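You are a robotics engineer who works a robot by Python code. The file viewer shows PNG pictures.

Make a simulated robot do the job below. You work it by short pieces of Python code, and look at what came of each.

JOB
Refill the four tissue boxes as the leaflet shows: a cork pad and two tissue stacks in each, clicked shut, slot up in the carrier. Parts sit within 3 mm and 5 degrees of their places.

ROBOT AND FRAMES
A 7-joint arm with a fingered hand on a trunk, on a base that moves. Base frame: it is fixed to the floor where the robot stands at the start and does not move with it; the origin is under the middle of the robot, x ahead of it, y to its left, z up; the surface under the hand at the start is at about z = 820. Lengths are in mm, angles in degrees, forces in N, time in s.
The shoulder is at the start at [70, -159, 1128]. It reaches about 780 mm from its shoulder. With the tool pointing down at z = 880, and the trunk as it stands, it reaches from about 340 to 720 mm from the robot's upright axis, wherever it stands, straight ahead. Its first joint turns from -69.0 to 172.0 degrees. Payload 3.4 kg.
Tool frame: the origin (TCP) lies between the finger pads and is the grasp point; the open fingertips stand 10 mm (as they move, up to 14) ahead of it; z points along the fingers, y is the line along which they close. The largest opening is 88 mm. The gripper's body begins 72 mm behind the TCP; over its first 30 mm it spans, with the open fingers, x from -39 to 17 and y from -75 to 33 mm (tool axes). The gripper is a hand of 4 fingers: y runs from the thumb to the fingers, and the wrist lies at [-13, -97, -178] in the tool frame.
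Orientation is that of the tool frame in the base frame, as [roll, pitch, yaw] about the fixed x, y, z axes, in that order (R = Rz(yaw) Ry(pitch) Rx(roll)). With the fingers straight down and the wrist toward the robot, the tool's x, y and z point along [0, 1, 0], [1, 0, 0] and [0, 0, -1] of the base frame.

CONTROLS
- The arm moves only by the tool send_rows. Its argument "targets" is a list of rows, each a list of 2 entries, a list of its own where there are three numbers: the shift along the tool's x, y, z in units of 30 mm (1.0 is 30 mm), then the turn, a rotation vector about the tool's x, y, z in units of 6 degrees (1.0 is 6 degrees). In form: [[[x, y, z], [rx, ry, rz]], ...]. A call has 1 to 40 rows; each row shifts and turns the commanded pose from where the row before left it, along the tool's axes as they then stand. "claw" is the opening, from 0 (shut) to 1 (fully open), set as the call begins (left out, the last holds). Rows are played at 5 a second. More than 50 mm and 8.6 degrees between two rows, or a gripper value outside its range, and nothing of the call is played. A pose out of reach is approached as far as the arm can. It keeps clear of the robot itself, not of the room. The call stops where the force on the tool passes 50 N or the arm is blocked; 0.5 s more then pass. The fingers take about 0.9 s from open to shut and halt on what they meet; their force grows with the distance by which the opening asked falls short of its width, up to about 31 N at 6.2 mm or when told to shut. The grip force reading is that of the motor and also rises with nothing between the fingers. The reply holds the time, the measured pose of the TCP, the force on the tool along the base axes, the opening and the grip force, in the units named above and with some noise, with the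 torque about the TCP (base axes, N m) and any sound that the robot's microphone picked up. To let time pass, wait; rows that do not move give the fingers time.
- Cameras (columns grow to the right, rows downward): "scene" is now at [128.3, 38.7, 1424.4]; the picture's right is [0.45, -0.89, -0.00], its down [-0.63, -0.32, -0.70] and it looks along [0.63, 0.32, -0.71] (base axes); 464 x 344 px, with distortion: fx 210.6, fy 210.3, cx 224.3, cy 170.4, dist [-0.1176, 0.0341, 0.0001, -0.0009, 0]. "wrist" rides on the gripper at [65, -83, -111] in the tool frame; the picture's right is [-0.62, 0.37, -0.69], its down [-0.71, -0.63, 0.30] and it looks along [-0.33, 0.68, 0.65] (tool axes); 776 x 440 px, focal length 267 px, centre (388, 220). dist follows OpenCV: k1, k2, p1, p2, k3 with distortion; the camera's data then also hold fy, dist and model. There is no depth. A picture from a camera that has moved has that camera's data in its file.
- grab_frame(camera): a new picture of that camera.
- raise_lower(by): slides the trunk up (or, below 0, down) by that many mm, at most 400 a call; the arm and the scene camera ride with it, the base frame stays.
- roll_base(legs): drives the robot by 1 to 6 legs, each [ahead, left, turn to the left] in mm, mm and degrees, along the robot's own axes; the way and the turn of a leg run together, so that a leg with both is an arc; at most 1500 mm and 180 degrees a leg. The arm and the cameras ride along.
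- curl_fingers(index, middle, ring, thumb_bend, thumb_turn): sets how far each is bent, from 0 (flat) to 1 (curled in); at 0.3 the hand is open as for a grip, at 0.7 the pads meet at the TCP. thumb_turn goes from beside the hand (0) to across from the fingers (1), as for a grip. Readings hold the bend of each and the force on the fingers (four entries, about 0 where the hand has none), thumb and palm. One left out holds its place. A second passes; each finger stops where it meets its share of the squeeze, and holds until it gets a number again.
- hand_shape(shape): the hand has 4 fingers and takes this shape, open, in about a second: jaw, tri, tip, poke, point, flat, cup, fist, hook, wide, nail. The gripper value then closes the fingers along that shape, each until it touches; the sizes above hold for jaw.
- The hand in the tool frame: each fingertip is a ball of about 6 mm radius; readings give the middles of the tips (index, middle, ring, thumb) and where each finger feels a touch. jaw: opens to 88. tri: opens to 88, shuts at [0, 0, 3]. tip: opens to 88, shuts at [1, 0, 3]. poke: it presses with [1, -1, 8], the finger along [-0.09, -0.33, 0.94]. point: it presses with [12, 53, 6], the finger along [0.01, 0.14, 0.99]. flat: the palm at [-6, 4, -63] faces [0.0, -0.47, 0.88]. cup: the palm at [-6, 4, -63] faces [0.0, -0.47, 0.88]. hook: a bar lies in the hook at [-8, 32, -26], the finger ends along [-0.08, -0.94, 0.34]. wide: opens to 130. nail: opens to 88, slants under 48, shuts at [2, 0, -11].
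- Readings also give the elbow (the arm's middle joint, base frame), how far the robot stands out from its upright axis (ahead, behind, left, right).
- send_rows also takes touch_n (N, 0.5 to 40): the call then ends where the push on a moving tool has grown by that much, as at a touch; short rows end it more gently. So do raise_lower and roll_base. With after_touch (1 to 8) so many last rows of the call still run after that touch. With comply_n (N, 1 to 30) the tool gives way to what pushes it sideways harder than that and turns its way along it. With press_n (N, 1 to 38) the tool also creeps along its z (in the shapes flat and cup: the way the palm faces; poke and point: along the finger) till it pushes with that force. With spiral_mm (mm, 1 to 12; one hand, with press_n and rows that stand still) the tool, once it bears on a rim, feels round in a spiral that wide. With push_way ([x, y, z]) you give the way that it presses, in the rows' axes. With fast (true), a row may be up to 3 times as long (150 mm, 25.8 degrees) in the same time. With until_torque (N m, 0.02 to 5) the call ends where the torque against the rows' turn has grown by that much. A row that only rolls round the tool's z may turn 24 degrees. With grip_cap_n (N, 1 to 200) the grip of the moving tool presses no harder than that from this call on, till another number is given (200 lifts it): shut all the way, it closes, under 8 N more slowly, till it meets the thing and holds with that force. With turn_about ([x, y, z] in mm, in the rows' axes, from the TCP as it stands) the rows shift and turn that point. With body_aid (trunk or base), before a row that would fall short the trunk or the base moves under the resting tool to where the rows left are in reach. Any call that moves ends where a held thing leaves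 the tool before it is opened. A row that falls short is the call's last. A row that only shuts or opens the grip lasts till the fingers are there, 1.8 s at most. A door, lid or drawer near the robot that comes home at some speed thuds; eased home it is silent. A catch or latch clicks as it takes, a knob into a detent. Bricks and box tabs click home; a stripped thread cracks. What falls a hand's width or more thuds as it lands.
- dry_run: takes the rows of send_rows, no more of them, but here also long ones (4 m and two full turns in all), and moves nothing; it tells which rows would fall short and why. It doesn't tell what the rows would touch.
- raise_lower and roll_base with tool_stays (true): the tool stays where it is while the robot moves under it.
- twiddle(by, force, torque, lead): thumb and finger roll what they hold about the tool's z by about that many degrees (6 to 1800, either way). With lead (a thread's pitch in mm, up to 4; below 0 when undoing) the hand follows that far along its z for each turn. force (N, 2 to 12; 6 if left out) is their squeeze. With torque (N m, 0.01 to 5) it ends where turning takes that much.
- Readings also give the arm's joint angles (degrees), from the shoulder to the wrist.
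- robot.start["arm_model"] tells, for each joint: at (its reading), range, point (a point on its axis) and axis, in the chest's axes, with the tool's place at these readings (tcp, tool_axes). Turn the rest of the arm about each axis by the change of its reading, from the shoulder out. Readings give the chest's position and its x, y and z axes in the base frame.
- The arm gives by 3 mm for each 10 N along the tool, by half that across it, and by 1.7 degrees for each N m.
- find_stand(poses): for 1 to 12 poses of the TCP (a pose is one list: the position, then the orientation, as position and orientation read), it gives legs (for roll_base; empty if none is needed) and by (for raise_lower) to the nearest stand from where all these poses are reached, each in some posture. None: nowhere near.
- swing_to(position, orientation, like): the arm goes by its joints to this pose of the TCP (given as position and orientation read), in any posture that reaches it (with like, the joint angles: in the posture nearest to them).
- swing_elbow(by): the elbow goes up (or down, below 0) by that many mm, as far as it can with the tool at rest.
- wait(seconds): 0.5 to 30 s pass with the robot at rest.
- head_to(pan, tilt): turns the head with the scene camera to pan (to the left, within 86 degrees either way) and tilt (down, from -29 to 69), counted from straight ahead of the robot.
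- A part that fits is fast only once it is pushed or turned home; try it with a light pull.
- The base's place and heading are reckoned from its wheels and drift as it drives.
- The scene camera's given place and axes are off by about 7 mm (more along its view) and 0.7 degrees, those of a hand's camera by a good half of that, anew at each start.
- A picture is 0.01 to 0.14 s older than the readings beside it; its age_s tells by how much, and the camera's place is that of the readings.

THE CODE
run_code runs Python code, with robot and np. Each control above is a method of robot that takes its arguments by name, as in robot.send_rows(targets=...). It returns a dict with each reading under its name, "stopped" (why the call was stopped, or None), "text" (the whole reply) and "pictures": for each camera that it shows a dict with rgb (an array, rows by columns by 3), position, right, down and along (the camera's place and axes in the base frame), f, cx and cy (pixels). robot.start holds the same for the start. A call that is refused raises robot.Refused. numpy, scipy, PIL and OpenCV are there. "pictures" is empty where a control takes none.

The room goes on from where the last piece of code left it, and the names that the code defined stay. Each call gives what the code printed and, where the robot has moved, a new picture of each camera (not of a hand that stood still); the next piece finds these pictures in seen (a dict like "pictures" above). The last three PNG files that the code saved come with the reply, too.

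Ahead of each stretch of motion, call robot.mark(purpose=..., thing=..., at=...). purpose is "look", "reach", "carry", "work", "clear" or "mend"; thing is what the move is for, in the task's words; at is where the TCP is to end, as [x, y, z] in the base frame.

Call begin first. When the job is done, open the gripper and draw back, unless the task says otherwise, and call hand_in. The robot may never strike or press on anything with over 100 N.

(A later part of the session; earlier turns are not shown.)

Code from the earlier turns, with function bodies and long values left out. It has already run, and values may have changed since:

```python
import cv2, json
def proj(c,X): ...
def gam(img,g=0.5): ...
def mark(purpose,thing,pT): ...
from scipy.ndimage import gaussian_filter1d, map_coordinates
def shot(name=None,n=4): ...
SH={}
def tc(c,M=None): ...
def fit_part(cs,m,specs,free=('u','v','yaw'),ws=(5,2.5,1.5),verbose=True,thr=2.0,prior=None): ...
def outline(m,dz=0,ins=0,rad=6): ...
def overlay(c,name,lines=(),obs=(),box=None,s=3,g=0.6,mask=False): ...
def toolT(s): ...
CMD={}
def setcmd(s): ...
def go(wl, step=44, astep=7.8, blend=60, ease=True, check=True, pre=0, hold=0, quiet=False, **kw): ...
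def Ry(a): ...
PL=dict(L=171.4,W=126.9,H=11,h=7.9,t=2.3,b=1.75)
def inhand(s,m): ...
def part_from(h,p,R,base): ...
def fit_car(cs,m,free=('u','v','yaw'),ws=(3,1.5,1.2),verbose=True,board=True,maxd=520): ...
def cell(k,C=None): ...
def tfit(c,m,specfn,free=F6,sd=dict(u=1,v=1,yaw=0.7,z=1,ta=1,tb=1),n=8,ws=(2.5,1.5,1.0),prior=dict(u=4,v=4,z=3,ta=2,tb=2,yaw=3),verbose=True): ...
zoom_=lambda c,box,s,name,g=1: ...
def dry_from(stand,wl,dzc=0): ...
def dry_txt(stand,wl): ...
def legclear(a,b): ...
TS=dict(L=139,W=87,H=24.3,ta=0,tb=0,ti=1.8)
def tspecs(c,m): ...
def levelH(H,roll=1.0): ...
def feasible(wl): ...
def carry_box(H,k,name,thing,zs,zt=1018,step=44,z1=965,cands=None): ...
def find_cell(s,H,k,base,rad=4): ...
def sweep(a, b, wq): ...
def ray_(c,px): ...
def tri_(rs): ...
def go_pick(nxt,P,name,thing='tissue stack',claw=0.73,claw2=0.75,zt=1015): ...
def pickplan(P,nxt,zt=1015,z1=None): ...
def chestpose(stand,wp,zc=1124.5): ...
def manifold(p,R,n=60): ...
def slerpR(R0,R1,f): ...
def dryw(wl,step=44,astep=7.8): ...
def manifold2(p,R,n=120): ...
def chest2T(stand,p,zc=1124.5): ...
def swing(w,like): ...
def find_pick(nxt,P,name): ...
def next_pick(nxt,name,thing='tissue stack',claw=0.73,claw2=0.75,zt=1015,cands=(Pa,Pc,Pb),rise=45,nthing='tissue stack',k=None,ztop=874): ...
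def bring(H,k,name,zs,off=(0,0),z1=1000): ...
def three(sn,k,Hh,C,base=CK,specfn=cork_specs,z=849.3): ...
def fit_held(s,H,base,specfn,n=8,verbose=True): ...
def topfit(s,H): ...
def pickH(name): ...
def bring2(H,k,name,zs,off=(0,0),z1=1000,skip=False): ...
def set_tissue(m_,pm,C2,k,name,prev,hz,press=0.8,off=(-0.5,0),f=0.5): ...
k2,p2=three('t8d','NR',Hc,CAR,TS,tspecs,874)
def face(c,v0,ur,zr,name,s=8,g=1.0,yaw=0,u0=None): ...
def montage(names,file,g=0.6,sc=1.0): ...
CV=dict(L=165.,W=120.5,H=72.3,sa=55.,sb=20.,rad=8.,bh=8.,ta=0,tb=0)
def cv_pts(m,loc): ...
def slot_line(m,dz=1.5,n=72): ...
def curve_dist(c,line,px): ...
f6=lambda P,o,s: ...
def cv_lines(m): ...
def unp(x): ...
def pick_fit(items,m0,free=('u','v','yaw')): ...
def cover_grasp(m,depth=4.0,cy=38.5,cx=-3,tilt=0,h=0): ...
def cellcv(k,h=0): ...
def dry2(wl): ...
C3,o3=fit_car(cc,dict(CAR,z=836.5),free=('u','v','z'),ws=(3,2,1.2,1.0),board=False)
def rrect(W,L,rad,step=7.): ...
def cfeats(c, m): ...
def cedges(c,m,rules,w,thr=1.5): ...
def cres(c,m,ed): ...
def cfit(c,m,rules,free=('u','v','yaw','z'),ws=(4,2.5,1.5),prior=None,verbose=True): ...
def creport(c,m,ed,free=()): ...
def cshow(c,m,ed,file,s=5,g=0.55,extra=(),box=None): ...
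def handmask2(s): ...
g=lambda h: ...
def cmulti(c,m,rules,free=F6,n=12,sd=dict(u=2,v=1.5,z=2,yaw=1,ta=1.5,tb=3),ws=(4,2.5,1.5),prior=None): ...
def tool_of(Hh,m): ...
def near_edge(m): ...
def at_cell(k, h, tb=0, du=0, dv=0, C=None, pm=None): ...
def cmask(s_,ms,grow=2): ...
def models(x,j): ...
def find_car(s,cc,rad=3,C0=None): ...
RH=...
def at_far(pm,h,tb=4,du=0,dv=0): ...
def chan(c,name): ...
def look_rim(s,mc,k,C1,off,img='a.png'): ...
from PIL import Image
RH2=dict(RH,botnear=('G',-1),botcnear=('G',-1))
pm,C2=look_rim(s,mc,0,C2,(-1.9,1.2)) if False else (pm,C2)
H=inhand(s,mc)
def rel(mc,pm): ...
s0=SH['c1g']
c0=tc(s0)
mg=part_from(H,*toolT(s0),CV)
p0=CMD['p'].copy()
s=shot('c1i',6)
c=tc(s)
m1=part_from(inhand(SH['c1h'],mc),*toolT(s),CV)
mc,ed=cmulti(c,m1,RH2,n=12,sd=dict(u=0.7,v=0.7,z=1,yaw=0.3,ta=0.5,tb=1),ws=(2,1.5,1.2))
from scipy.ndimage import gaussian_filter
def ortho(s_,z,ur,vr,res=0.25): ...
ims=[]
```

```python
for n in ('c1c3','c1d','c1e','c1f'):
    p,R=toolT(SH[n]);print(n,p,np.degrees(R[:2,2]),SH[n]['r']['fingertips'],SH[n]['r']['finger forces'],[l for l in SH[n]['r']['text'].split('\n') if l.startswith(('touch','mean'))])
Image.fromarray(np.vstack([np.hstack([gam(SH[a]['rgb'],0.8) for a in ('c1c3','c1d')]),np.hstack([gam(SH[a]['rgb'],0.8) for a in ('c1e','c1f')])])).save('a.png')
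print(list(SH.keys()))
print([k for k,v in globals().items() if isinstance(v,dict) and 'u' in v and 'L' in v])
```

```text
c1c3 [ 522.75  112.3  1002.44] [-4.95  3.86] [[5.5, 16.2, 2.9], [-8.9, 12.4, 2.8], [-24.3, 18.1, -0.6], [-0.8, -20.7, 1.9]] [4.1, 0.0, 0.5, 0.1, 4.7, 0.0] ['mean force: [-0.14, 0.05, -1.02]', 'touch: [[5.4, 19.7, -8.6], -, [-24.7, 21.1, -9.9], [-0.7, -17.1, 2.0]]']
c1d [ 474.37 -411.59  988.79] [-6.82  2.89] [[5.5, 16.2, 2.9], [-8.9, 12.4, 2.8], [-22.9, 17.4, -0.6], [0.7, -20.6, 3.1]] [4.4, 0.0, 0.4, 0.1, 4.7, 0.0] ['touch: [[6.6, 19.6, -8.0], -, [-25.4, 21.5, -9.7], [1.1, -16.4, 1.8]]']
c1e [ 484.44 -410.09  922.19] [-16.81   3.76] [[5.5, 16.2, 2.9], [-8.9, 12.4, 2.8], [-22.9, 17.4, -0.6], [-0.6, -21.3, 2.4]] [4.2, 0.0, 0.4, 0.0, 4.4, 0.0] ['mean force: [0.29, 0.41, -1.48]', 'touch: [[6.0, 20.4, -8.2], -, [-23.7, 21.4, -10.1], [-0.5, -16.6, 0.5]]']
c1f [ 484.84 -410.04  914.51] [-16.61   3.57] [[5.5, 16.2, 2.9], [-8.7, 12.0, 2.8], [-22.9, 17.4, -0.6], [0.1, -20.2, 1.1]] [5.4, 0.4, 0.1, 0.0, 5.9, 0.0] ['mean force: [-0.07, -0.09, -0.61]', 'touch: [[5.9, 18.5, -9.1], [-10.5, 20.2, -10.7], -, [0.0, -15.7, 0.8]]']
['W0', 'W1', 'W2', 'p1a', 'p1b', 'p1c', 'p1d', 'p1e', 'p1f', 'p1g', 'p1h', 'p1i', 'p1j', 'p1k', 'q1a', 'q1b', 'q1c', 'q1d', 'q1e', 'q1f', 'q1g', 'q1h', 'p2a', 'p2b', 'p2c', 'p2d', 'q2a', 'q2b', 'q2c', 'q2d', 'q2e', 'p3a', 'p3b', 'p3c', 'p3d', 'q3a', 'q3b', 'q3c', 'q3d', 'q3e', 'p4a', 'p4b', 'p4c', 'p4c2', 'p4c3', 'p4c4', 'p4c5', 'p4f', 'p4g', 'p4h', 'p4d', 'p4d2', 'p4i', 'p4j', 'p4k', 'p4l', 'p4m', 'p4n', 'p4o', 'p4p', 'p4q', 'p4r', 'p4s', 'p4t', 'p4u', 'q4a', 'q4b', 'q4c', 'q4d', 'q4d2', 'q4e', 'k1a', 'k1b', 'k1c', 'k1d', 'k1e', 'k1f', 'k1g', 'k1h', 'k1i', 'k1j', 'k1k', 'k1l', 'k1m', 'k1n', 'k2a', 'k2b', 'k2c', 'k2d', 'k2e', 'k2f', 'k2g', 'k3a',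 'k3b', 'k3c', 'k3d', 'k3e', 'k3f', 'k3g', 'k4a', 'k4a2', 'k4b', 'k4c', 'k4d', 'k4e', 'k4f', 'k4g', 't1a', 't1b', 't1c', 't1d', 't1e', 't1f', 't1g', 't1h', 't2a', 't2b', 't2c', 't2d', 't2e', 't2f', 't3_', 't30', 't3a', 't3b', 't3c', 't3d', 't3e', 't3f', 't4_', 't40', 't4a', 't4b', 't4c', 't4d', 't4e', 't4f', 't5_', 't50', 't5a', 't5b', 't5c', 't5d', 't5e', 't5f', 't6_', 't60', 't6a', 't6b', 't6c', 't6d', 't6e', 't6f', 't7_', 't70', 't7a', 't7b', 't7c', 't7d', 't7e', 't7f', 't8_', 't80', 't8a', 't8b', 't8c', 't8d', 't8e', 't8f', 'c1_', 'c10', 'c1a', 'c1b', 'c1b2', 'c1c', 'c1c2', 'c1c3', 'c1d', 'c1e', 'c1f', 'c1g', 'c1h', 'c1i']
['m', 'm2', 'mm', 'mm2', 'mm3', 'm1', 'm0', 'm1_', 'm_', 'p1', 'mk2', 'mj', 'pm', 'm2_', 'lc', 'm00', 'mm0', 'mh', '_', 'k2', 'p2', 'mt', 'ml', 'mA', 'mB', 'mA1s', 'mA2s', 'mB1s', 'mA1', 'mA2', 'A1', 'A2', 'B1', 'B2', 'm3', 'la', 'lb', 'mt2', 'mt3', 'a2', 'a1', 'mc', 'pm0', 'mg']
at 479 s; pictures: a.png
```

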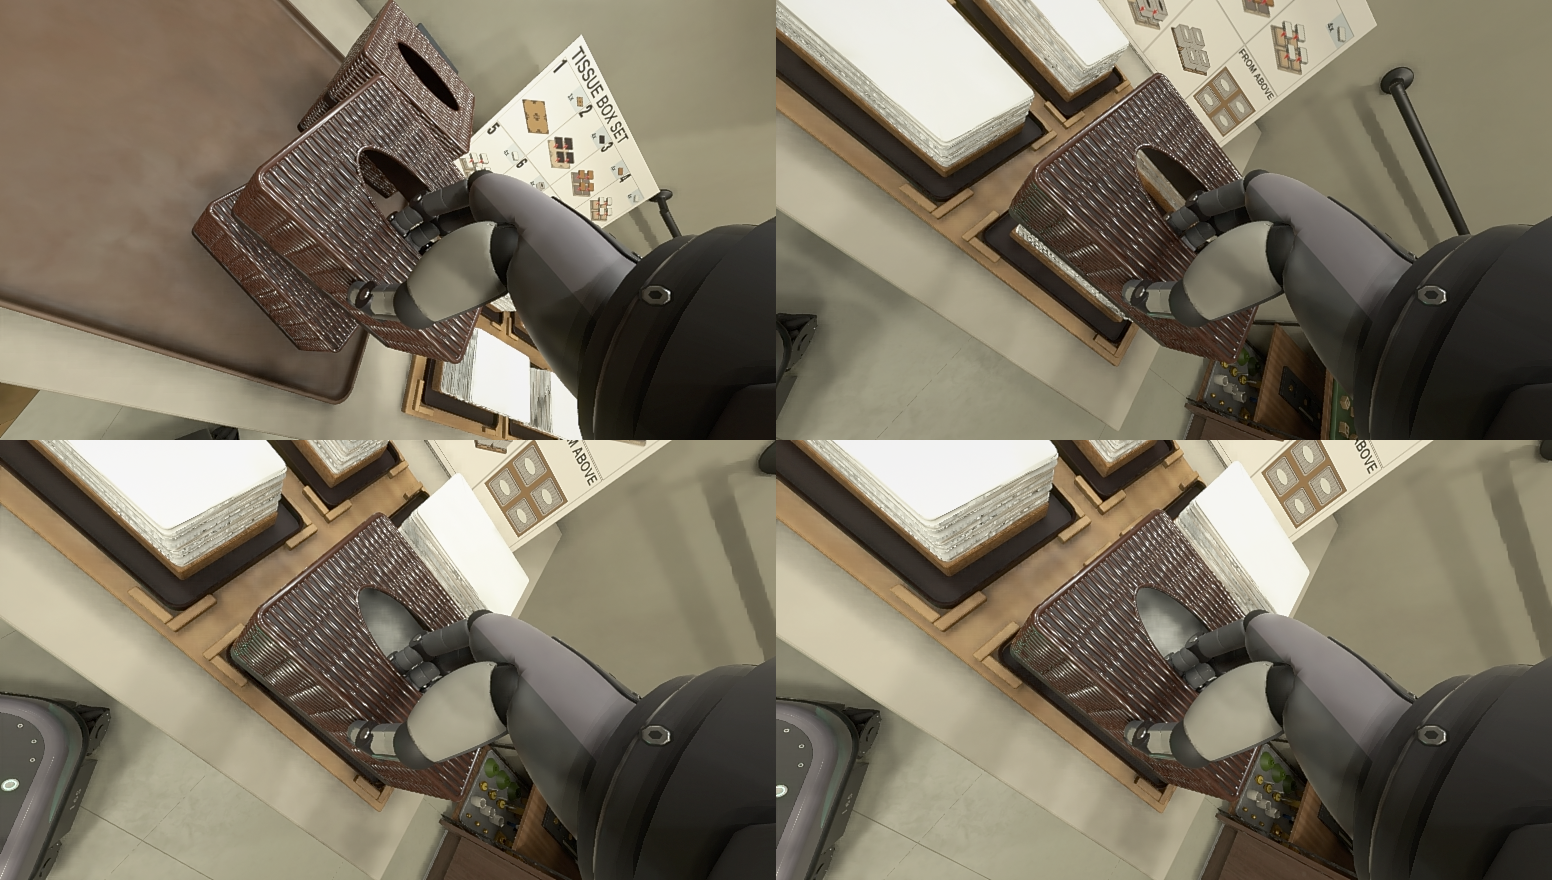

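```python
for n in ('p1d','p2c','p2d','q2b','p3d','q3b','k3d','k3e','t3c','t3d','t7c','t7d','t8d'):
    r_=SH[n]['r'];print(n,r_['finger_gap'],r_['bend'],r_['fingertips'],r_['finger forces'],[l for l in r_['text'].split('\n') if l.startswith(('touch',))])
for n in ('t5f','t6f','t7f','t8f','t1h','t2f','t3f','t4f'):
    print(n,toolT(SH[n])[0].round(0))
Image.fromarray(np.vstack([np.hstack([gam(SH[a]['rgb'],0.8) for a in ('q2b','t7d')]),np.hstack([gam(SH[a]['rgb'],0.8) for a in ('t7f','c1b')])])).save('a.png')
```

```text
p1d 105.3 [0.24, 0.24, 0.23, 0.01, 1.0] [[4.7, 58.8, -3.5], [-9.4, 58.9, -1.2], [-23.0, 59.2, -5.4], [0.0, -59.3, -2.9]] [0.0, 0.1, 0.0, 0.1, 0.0, 0.0] []
p2c 95.2 [0.21, 0.04, 0.21, 0.34, 1.0] [[7.5, 60.5, -2.6], [-10.1, 84.5, -12.3], [-24.9, 61.0, -4.2], [0.8, -50.4, 0.7]] [3.1, 0.0, 1.8, 0.1, 4.9, 0.1] ['touch: [[4.0, 66.3, -0.3], -, [-22.5, 65.9, -3.7], [4.8, -55.8, 4.9]]']
p2d 95.2 [0.23, 0.04, 0.19, 0.15, 1.0] [[6.7, 56.7, -1.0], [-10.1, 84.5, -12.3], [-26.2, 63.5, -6.0], [-14.1, -50.8, -2.5]] [5.0, 0.1, 3.8, 0.0, 9.2, 0.0] ['touch: [[8.9, 62.5, 1.6], -, [-22.0, 68.4, -5.0], [-13.0, -57.0, 1.9]]']
q2b 95.2 [0.24, 0.04, 0.19, 0.14, 1.0] [[6.7, 56.7, -1.0], [-10.1, 84.5, -12.3], [-26.2, 63.5, -6.0], [-14.1, -50.8, -2.5]] [5.0, 0.0, 3.6, 0.0, 8.8, 0.0] ['touch: [[9.0, 62.1, 3.0], -, [-23.4, 67.8, -5.6], [-11.3, -58.8, 2.0]]']
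p3d 95.2 [0.18, 0.04, 0.19, 0.34, 0.94] [[6.6, 62.3, -4.1], [-9.3, 84.0, -12.0], [-24.2, 64.1, -5.9], [6.3, -47.3, 2.1]] [2.8, 0.1, 3.6, 0.1, 6.2, 0.0] ['touch: [[3.5, 68.6, -3.3], -, [-22.8, 69.1, -5.4], [9.2, -53.2, 6.4]]']
q3b 95.5 [0.18, 0.04, 0.18, 0.34, 0.95] [[6.6, 62.3, -4.1], [-9.3, 84.0, -12.0], [-24.2, 64.1, -5.9], [6.3, -47.3, 2.1]] [2.8, 0.0, 3.4, 0.1, 6.1, 0.0] ['touch: [[2.9, 70.6, -2.9], -, [-22.6, 69.6, -6.6], [8.5, -53.2, 7.4]]']
k3d 87.4 [0.3, 0.33, 0.33, 0.34, 0.97] [[5.3, 49.6, 1.9], [-9.0, 47.7, 2.9], [-23.1, 46.6, -0.4], [0.4, -51.2, 0.5]] [4.1, 2.8, 1.5, 0.0, 8.3, 0.0] ['touch: [[4.7, 42.3, -4.5], [-9.1, 43.0, 3.5], [-22.9, 42.1, 0.6], [0.9, -45.5, -6.9]]']
k3e 86.6 [0.3, 0.33, 0.33, 0.33, 0.97] [[5.3, 49.6, 1.9], [-9.0, 47.7, 2.9], [-23.1, 46.6, -0.4], [0.4, -51.2, 0.5]] [4.0, 3.1, 1.6, 0.0, 8.8, 0.0] ['touch: [[4.8, 44.0, -5.0], [-9.2, 43.5, 3.0], [-23.3, 42.6, 0.3], [-0.1, -44.6, -5.9]]']
t3c 88.3 [0.31, 0.32, 0.32, 0.29, 0.97] [[5.0, 50.1, 1.7], [-9.6, 48.0, 3.4], [-22.9, 48.7, 0.0], [-0.3, -50.7, 1.5]] [4.5, 2.5, 1.3, 0.1, 8.2, 0.0] ['touch: [[6.0, 44.3, -4.7], [-8.5, 44.2, 3.5], [-23.0, 43.9, -0.3], [1.7, -43.3, -6.3]]']
t3d 88.0 [0.29, 0.31, 0.31, 0.3, 0.97] [[4.5, 51.3, 2.1], [-9.4, 48.8, 2.9], [-22.6, 49.0, 0.3], [0.6, -49.7, 1.5]] [4.0, 2.6, 1.1, 0.0, 7.8, 0.0] ['touch: [[6.1, 44.2, -4.0], [-8.9, 44.9, 3.2], [-22.8, 44.9, -0.5], [1.0, -42.0, -5.6]]']
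t7c 86.4 [0.31, 0.32, 0.32, 0.23, 0.98] [[4.7, 48.8, 2.3], [-10.3, 48.3, 3.7], [-22.8, 48.4, 0.6], [-0.8, -51.5, 1.1]] [4.2, 1.9, 2.2, 0.1, 8.0, 0.0] ['touch: [[5.1, 43.2, -2.6], [-10.1, 44.0, 4.7], [-23.0, 43.7, -0.2], [0.6, -44.5, -4.0]]']
t7d 81.6 [0.32, 0.32, 0.33, 0.36, 0.97] [[4.7, 48.8, 2.3], [-8.3, 48.1, 3.5], [-22.6, 46.9, -0.1], [-0.2, -50.1, 0.7]] [3.9, 1.7, 2.4, 0.0, 8.2, 0.0] ['touch: [[5.1, 44.4, -2.5], [-9.1, 42.7, 3.8], [-22.8, 44.1, -0.3], [-0.2, -43.6, -5.1]]']
t8d 86.9 [0.33, 0.36, 0.36, 0.38, 0.97] [[6.8, 45.5, 3.0], [-10.7, 44.4, 3.0], [-22.9, 42.5, 1.3], [0.1, -53.0, -0.2]] [3.9, 3.0, 2.3, 0.0, 9.4, 0.0] ['touch: [[5.8, 40.0, -4.9], [-9.0, 39.8, 4.2], [-22.6, 39.6, 0.3], [0.8, -47.4, -5.7]]']
t5f [ 690. -205.  894.]
t6f [ 684. -413.  892.]
t7f [ 525. -206.  896.]
t8f [ 526. -410.  894.]
t1h [ 726. -350. 1014.]
t2f [ 691. -411.  870.]
t3f [ 533. -199.  870.]
t4f [ 527. -410.  869.]
at 479 s; pictures: a.png
```

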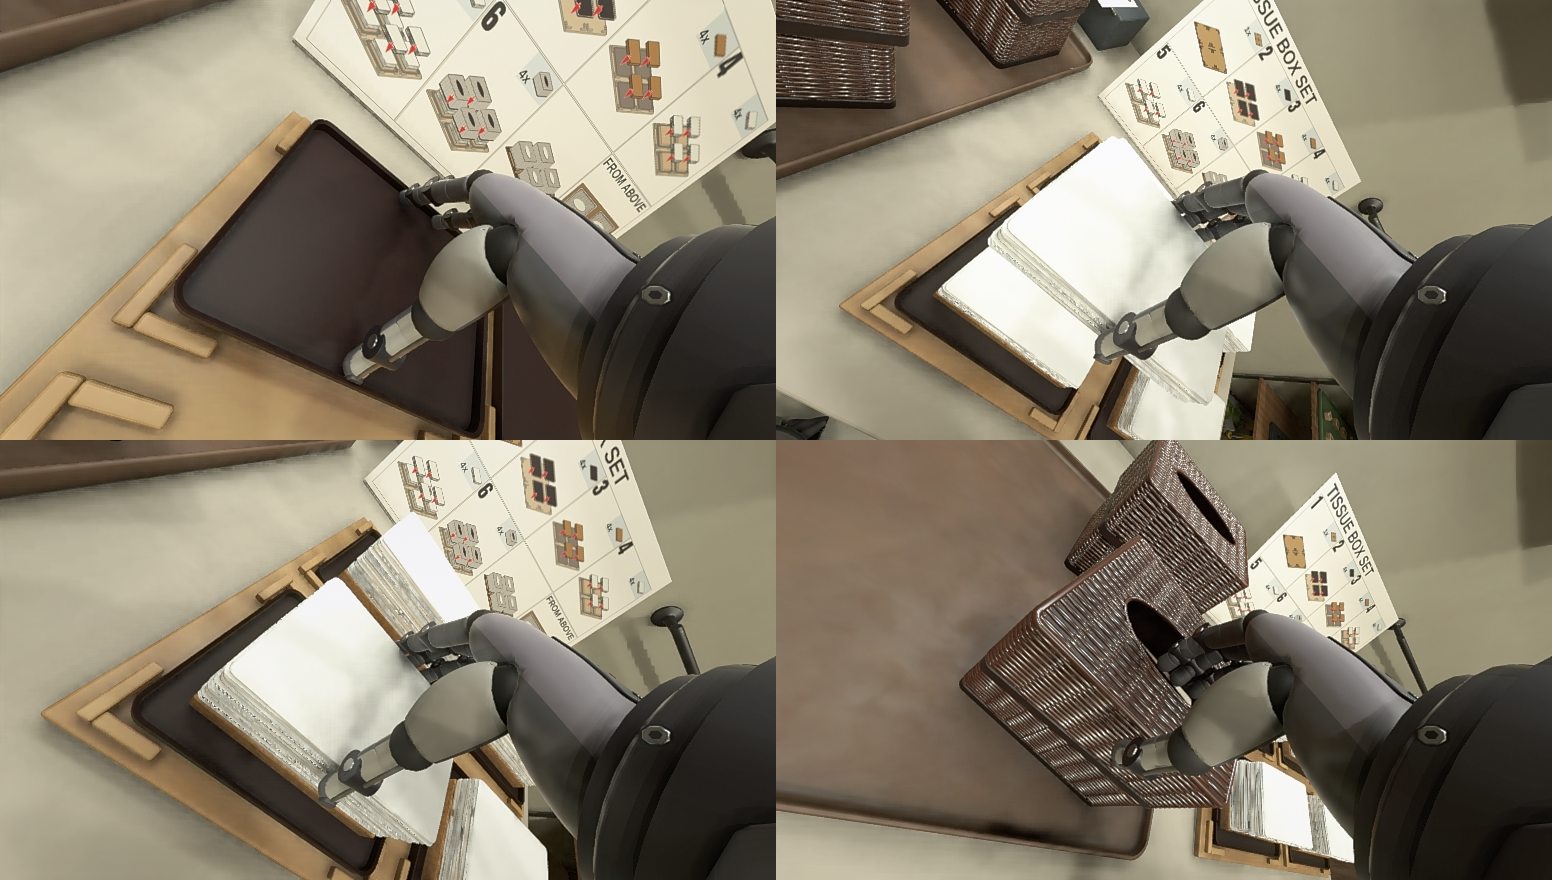

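```python
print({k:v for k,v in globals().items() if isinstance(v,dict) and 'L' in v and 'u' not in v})
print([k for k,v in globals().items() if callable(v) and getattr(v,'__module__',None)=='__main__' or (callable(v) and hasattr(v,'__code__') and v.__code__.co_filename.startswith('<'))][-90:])
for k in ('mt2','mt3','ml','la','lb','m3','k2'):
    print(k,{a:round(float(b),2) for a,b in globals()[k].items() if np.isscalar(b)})
```

```text
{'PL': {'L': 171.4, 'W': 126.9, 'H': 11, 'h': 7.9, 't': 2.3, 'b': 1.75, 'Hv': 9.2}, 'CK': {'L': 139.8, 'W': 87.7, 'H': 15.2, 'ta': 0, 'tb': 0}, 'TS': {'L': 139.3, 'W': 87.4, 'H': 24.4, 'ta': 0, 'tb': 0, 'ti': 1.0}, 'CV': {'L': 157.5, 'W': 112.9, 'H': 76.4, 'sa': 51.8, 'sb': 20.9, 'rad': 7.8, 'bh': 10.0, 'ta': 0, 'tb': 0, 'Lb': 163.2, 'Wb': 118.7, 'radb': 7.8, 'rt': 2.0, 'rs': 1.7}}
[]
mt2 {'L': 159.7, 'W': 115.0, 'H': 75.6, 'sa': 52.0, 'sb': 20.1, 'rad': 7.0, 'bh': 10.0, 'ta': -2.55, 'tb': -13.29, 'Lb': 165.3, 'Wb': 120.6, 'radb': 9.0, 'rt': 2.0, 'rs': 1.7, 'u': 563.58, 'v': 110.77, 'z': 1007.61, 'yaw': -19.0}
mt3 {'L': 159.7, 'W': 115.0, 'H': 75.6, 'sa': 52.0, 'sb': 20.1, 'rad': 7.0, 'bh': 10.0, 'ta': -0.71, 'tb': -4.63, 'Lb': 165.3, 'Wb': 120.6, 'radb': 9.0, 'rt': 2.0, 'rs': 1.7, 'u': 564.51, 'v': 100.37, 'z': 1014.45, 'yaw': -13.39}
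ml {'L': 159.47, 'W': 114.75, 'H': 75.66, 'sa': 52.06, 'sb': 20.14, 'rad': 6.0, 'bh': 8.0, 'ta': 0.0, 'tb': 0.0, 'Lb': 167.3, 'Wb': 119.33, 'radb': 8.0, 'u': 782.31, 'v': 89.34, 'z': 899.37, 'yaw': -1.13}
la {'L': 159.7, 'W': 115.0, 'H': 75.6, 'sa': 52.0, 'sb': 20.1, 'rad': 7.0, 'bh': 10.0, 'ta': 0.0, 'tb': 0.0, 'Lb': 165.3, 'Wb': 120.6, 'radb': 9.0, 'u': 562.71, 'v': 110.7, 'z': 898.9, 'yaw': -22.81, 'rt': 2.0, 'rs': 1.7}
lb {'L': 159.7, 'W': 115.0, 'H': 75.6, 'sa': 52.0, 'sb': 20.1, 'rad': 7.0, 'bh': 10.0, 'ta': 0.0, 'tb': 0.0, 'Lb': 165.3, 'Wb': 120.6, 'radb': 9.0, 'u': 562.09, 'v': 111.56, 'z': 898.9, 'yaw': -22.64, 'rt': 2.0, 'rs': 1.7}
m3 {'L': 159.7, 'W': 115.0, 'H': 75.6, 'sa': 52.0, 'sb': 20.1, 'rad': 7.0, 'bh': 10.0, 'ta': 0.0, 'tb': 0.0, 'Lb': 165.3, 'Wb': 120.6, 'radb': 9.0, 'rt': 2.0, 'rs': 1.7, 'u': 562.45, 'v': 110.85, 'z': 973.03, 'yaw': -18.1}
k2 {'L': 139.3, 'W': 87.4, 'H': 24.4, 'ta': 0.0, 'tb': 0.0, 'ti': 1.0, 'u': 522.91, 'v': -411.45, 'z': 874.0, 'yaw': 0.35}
at 479 s; pictures: none, as the robot has not moved
```

```python
Hn=inhand(SH['c1h'],dict(mc,u=520.08,v=-412.07,yaw=-0.21,z=920.49,ta=0.73,tb=0.84))
c=tc(SH['c1i']);p0,R0=toolT(SH['c1i']);top=dict(TS,u=522.5,v=-411.5,z=898.5,yaw=0)
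hull=np.concatenate([proj(c,l) for l in cv_lines(part_from(Hn,p0,R0,CV))[:2]]);hull=cv2.convexHull(np.float32(hull))
for d in ([0,0,74],[15,-10,74],[22,-15,74],[30,-22,76]):
    c2=dict(c,position=c['position']+d);P=outline(top);q=proj(c2,P)
    v=np.array([cv2.pointPolygonTest(hull,tuple(map(float,x)),True)<-2 for x in q])
    print(d,v.sum(),(P[v].min(0).round(),P[v].max(0).round()) if v.any() else '')
c8=tc(SH['t8f']);t8,o8=tfit(c8,top,tspecs,free=('u','v','yaw'))
overlay(c8,'a.png',[outline(t8),outline(dict(k2))],[(c8,a,b) for _,a,b in o8],s=3)
print(fit_car(c8,C2,free=('u','v','z','yaw'),ws=(3,2,1.2,1.0),board=False)[0])
```

```text
[0, 0, 74] 0 
[15, -10, 74] 0 
[22, -15, 74] 53 (array([ 479., -481.,  898.]), array([ 488., -342.,  898.]))
[30, -22, 76] 67 (array([ 479., -481.,  898.]), array([ 521., -342.,  898.]))
{'L': 139.3, 'W': 87.4, 'H': 24.4, 'ta': 0, 'tb': 0, 'ti': 1.0, 'u': 523.35, 'v': -411.79, 'z': 898.5, 'yaw': -1.19}
    near/- n9 0.34±1.05 | near/f n9 -0.00±0.72 | left/- n7 -0.00±0.42
   inliers 15
{'u': 605.18, 'v': -308.52, 'z': 837.82, 'yaw': -0.43} n 57 mad 0.22
    {'ui': (10, 0.49), 'uo': (9, 0.18), 'vi': (17, 0.16), 'vo': (21, 0.21)}
{'u': 605.1826296080988, 'v': -308.52109778538124, 'yaw': -0.43068022927801325, 'z': 837.823180615872, 'pu': 160.63633372643503, 'pv': 210.53737082156644, 'iu': 131.6, 'iv': 176.2, 'bw': 6.1, 'bl': 27, 'bh': 5, 'eu': 158.5085769420092, 'ev': 206.71856869647664, 'ta': 0, 'tb': 0}
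at 479 s; pictures: a.png
```

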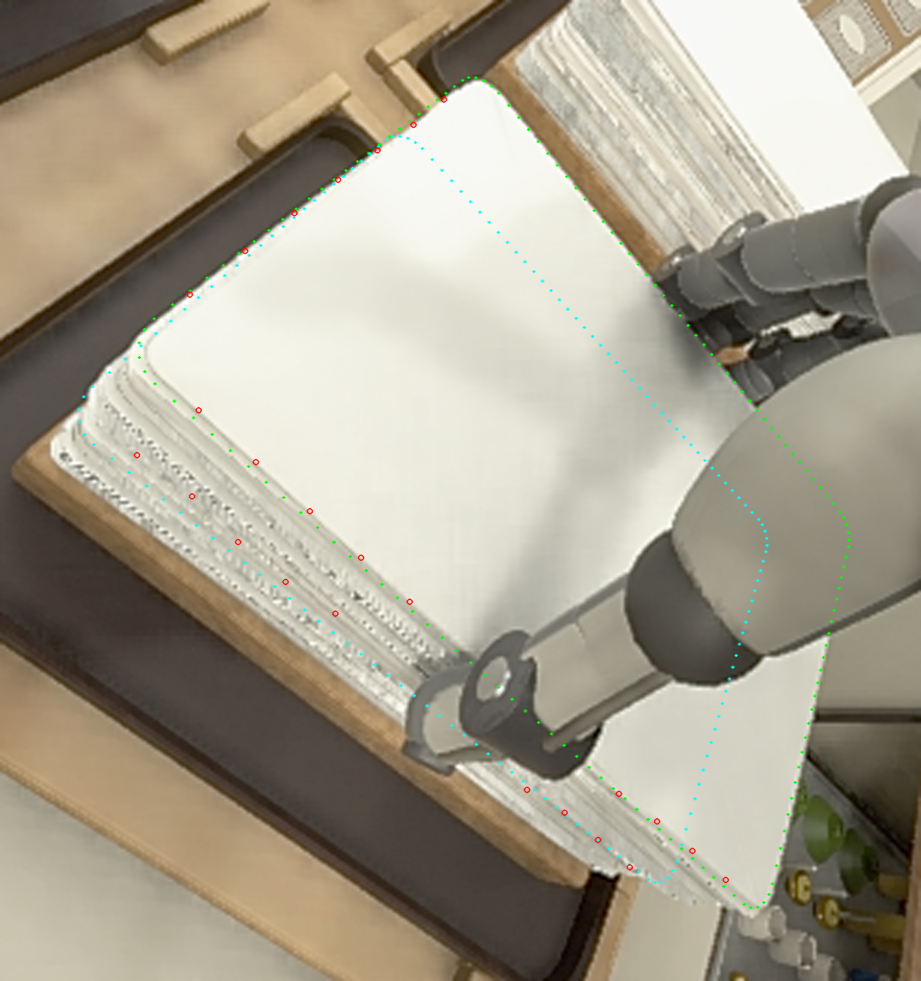

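```python
setcmd(SH['c1i']);p0=CMD['p'].copy();R0=CMD['R']
tg=(p0+[27,-19,79],R0)
mark('mend','top tissue stack in the near-right box: see whether my fingertip moved it',tg[0])
r=go([(p0+[0,0,75],R0),tg],step=22,blend=6,hold=2)
s=shot('c1j',8);s['mask']=handmask2(s);c=tc(s)
m1=part_from(Hn,*toolT(s),CV)
mc,ed=cmulti(c,m1,RH,n=14)
cshow(c,mc,ed,'b.png',s=5,box=(205,55,505,370),g=0.5)
cc=cmask(s,[mc],1)
C3=fit_car(cc,C2,free=('u','v','z','yaw'),ws=(3,2,1.2,1.0),board=False)[0];print(cell(0,C3))
overlay(c,'a.png',[outline(top),outline(dict(top,z=874))],box=(150,150,400,380),s=6,g=1)
```

```text
t 481.1 TCP [ 510.98 -428.91  989.9 ] yaw -1.7 tilt [-16.6    3.72] F [-0.5, 0.3, -1.2] T [0.0, 0.01, 0.0] gap 22.4 grip 5.6 stop None
  bend [0.62, 0.66, 0.6, 0.58, 1.0] ff [4.5, 0.7, 0.2, 0.0, 5.5, 0.0] tips [[5.7, 15.3, 2.6], [-9.2, 11.1, 2.3], [-22.9, 17.4, -0.6], [0.8, -20.4, 2.0]]
   ['mean force: [0.41, -0.06, -1.24]', 'touch: [[6.4, 19.0, -9.2], [-9.4, 20.4, -10.0], -, [-0.2, -15.6, 1.6]]', "joints allow a turn about the tool's z of: [70.0, -90.0]"]
{'u': 552.73, 'v': -426.97, 'yaw': -0.14, 'z': 997.04, 'ta': 1.38, 'tb': 1.9} inl 51
    topcleft n3 0.26±0.06 | topleft n14 0.04±0.22 | botcnear n3 0.05±0.24 | botnear n12 -0.07±0.10 | topcright n2 0.38±0.47 | topright n1 0.09±0.00 | topfar n10 -0.09±0.07 | slot n18 0.47±0.52
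{'u': 604.73, 'v': -306.17, 'z': 835.35, 'yaw': -0.49} n 52 mad 0.17
    {'ui': (12, -0.21), 'uo': (10, -0.09), 'vi': (12, 0.16), 'vo': (18, 0.06)}
Traceback (most recent call last):
  File "code253", line 10, in <module>
    C3=fit_car(cc,C2,free=('u','v','z','yaw'),ws=(3,2,1.2,1.0),board=False)[0];print(cell(0,C3))
                                                                                     ~~~~^^^^^^
  File "code42", line 4, in cell
    C=C or CAR;a={'N':-1,'F':1}[k[0]];b={'R':-1,'L':1}[k[1]]
                                ~^^^
TypeError: 'int' object is not subscriptable
at 481 s; pictures: scene, wrist, b.png
```

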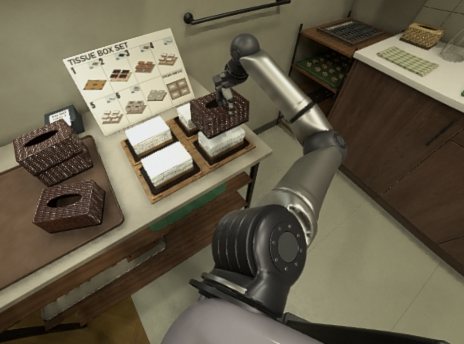

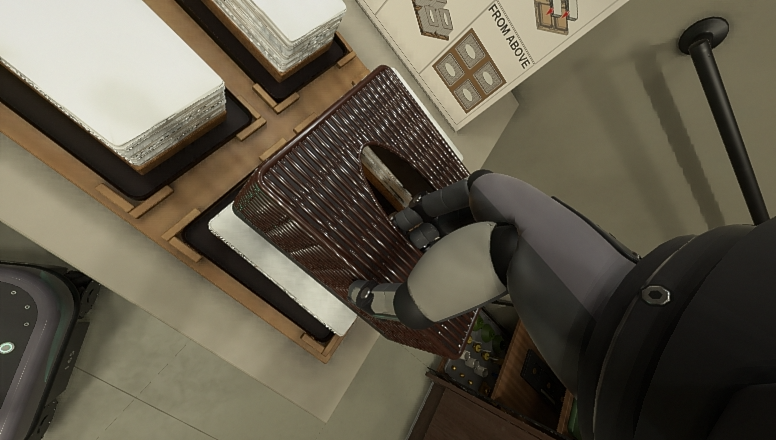

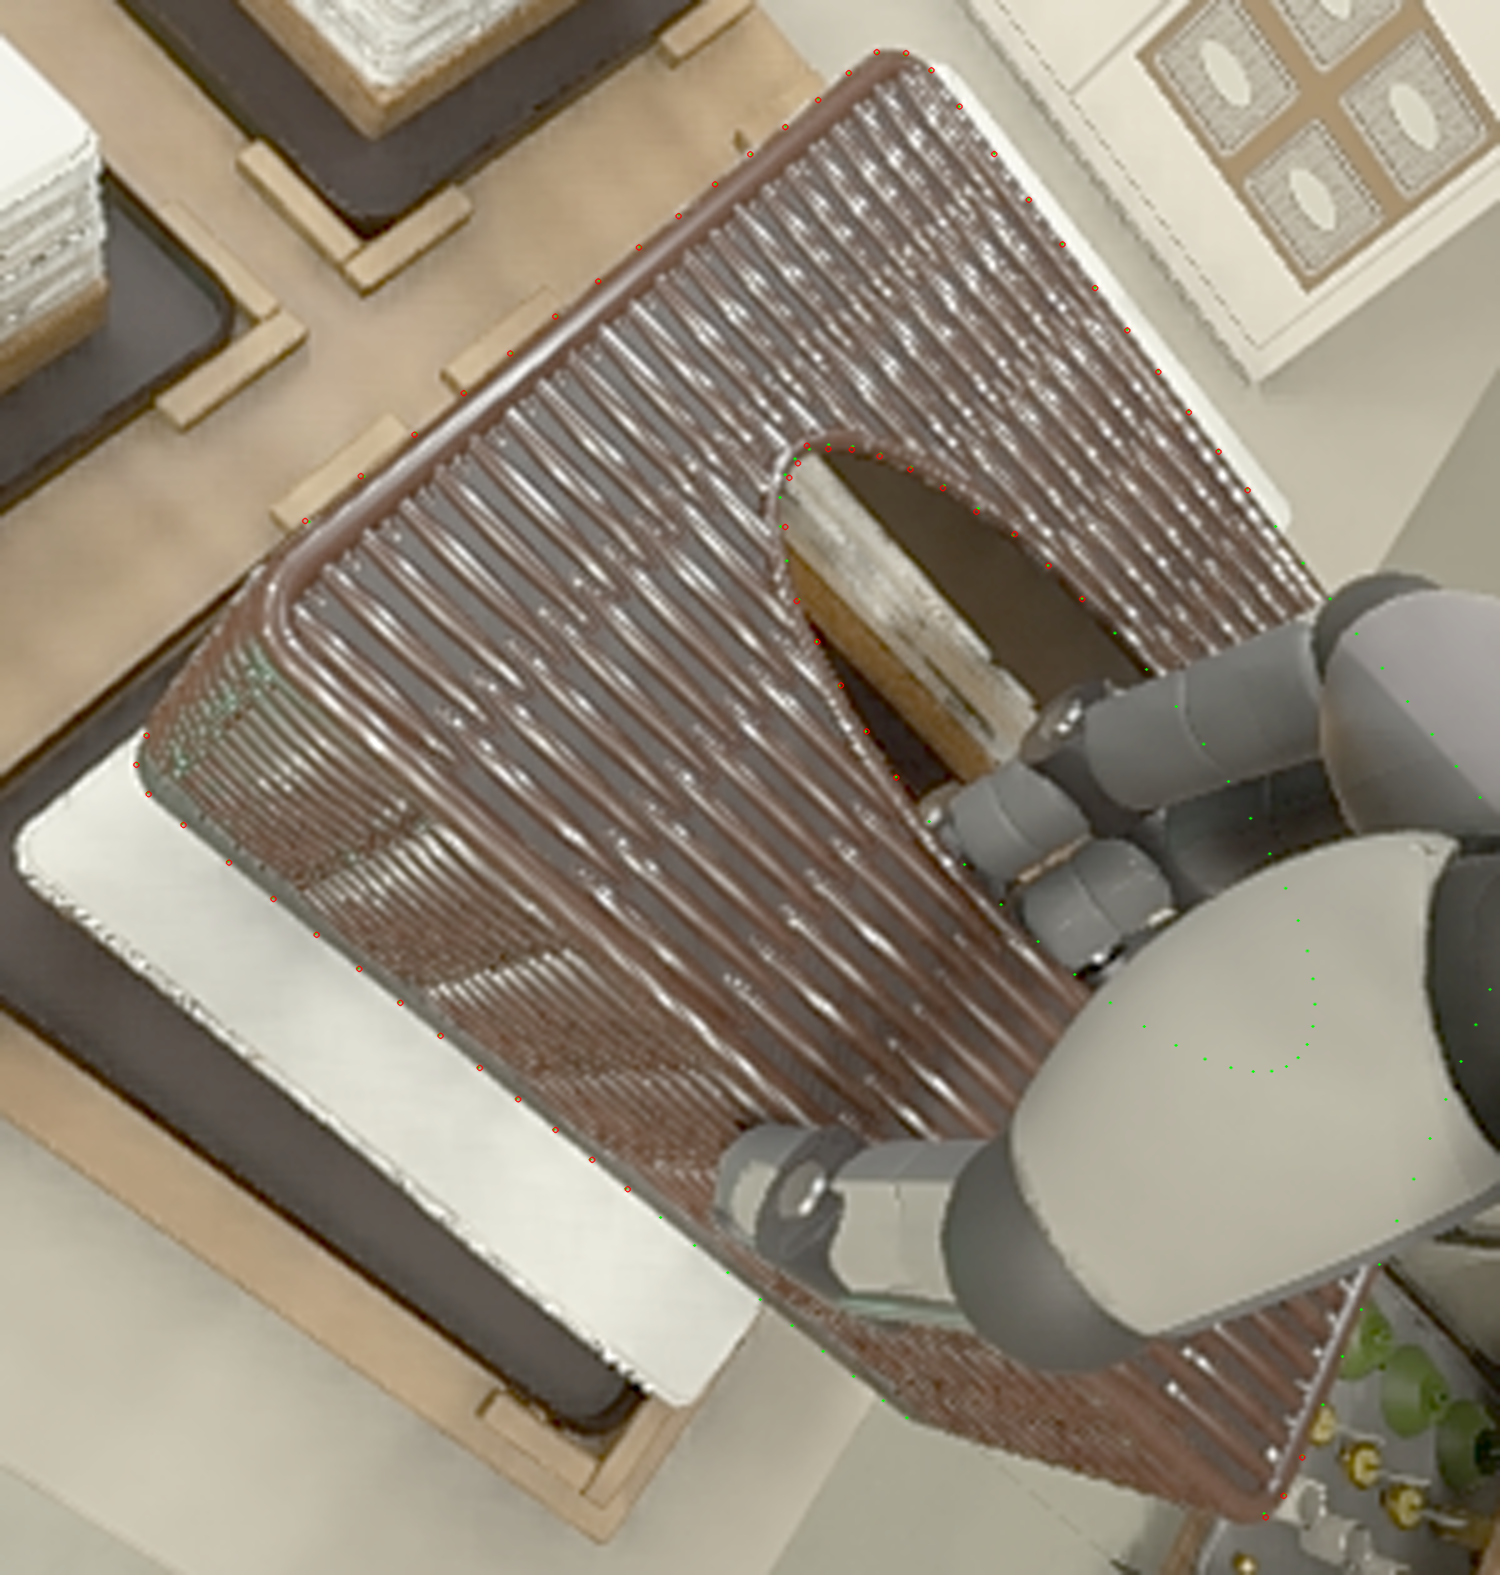

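```python
print(cell('NR',C3),cc['position'])
pm3=dict(PL,u=cell('NR',C3)[0]-1.9,v=cell('NR',C3)[1]+1.2,z=C3['z']+5.7,yaw=C3['yaw'],ta=0,tb=0)
top=dict(TS,u=522,v=-411,z=C3['z']+61.7,yaw=-0.5)
sp=[('near',1.2,0.3,'-','B',-62,62),('left',1.2,0.3,'-','B',-37,-20),('right',1.2,0.3,'-','B',-37,-20)]
tt,ot=fit_part(cc,top,sp,free=('u','v','yaw','z'),ws=(5,3,1.5),prior=dict(z=2))
overlay(c,'a.png',[outline(tt,1.2),outline(pm3,rad=10)],[(c,a,b) for _,a,b in ot],box=(150,170,380,380),s=6,g=0.7)
print('vs plate',tt['u']-pm3['u'],tt['v']-pm3['v'],tt['yaw']-pm3['yaw'],'height over carrier',tt['z']-C3['z'])
```

```text
(np.float64(523.5172002294665), np.float64(-410.7519638557929), -0.4882065452094391) [ 463.3  -367.27 1124.62]
{'L': 139.3, 'W': 87.4, 'H': 24.4, 'ta': 0, 'tb': 0, 'ti': 1.0, 'u': 516.78, 'v': -409.93, 'z': 898.4, 'yaw': -2.16}
    near/- n12 -0.02±0.21 | left/- n1 -0.03±0.00 | right/- n1 0.04±0.00
vs plate -4.841219724162784 -0.3806998239989525 -1.6766020419039502 height over carrier 63.04777529610999
at 481 s; pictures: a.png
```

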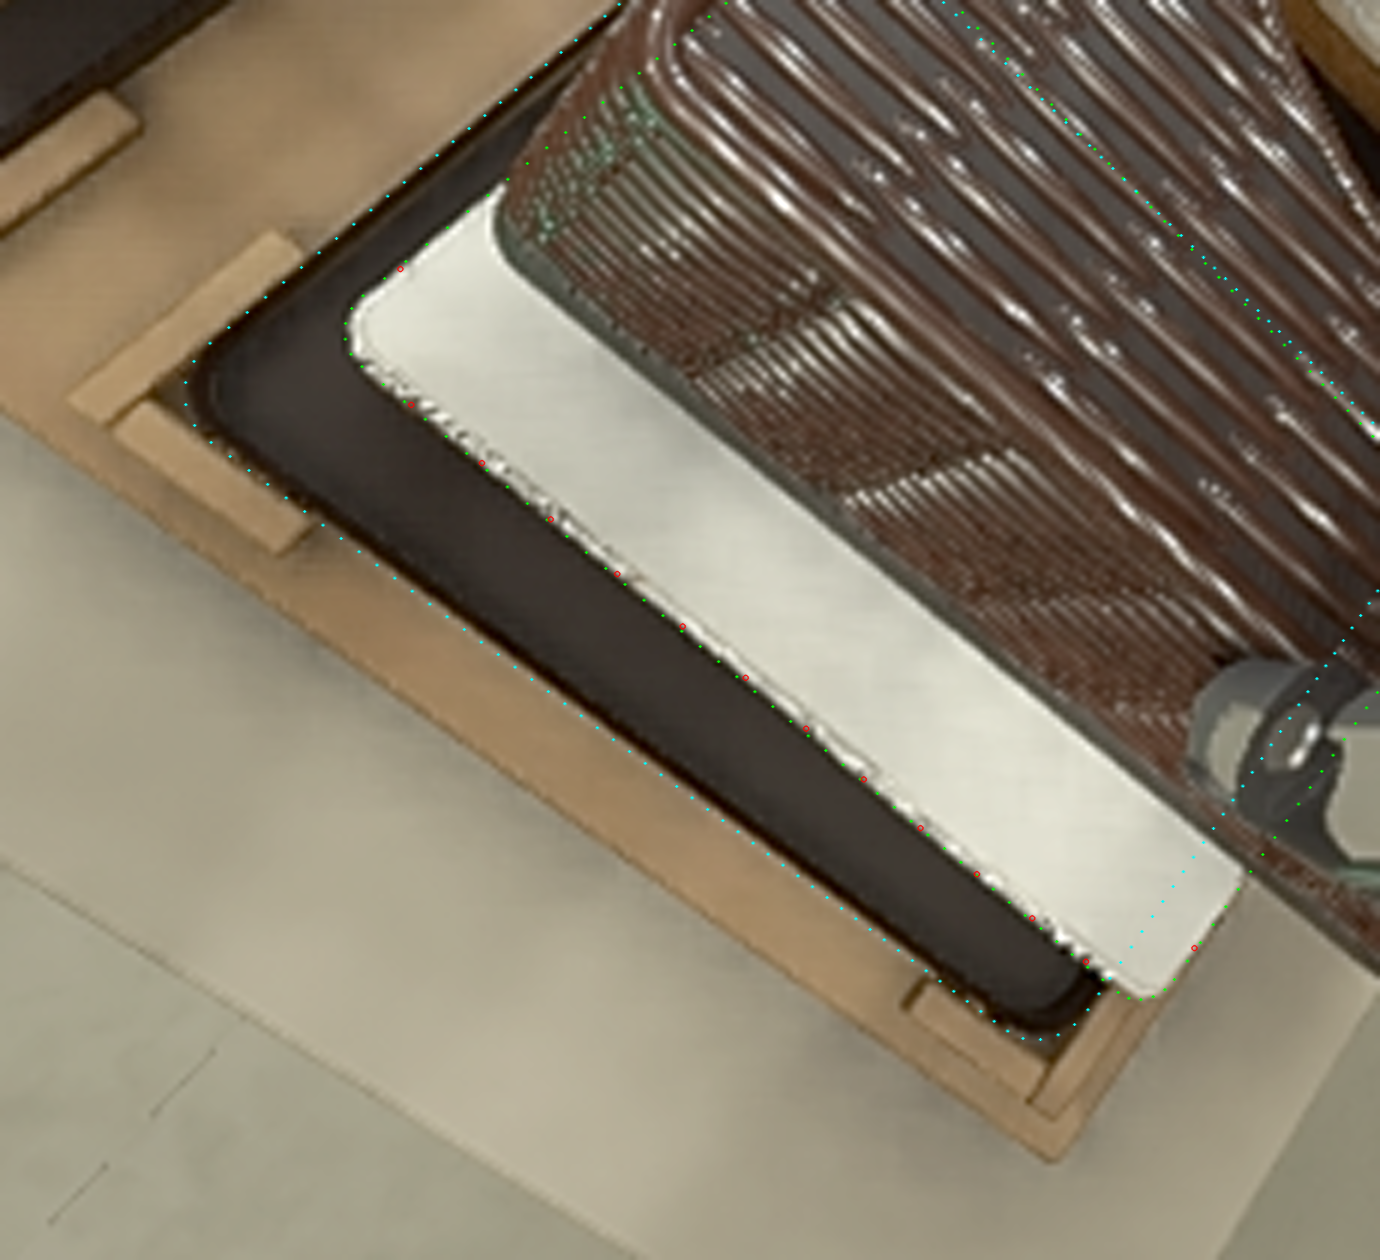

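```python
ps=[robot.grab_frame(camera='scene')['pictures']['scene'] for i in range(16)]
sc=dict(ps[-1]);sc['rgb']=np.clip(np.mean([p['rgb'].astype(float) for p in ps],0)+0.5,0,255).astype(np.uint8);SC_j=sc
zoom_(sc,(135,120,265,205),11,'a.png',0.9)
zoom_(s,(200,200,290,290),14,'b.png',1)
```

```text
at 481 s; pictures: a.png, b.png
```

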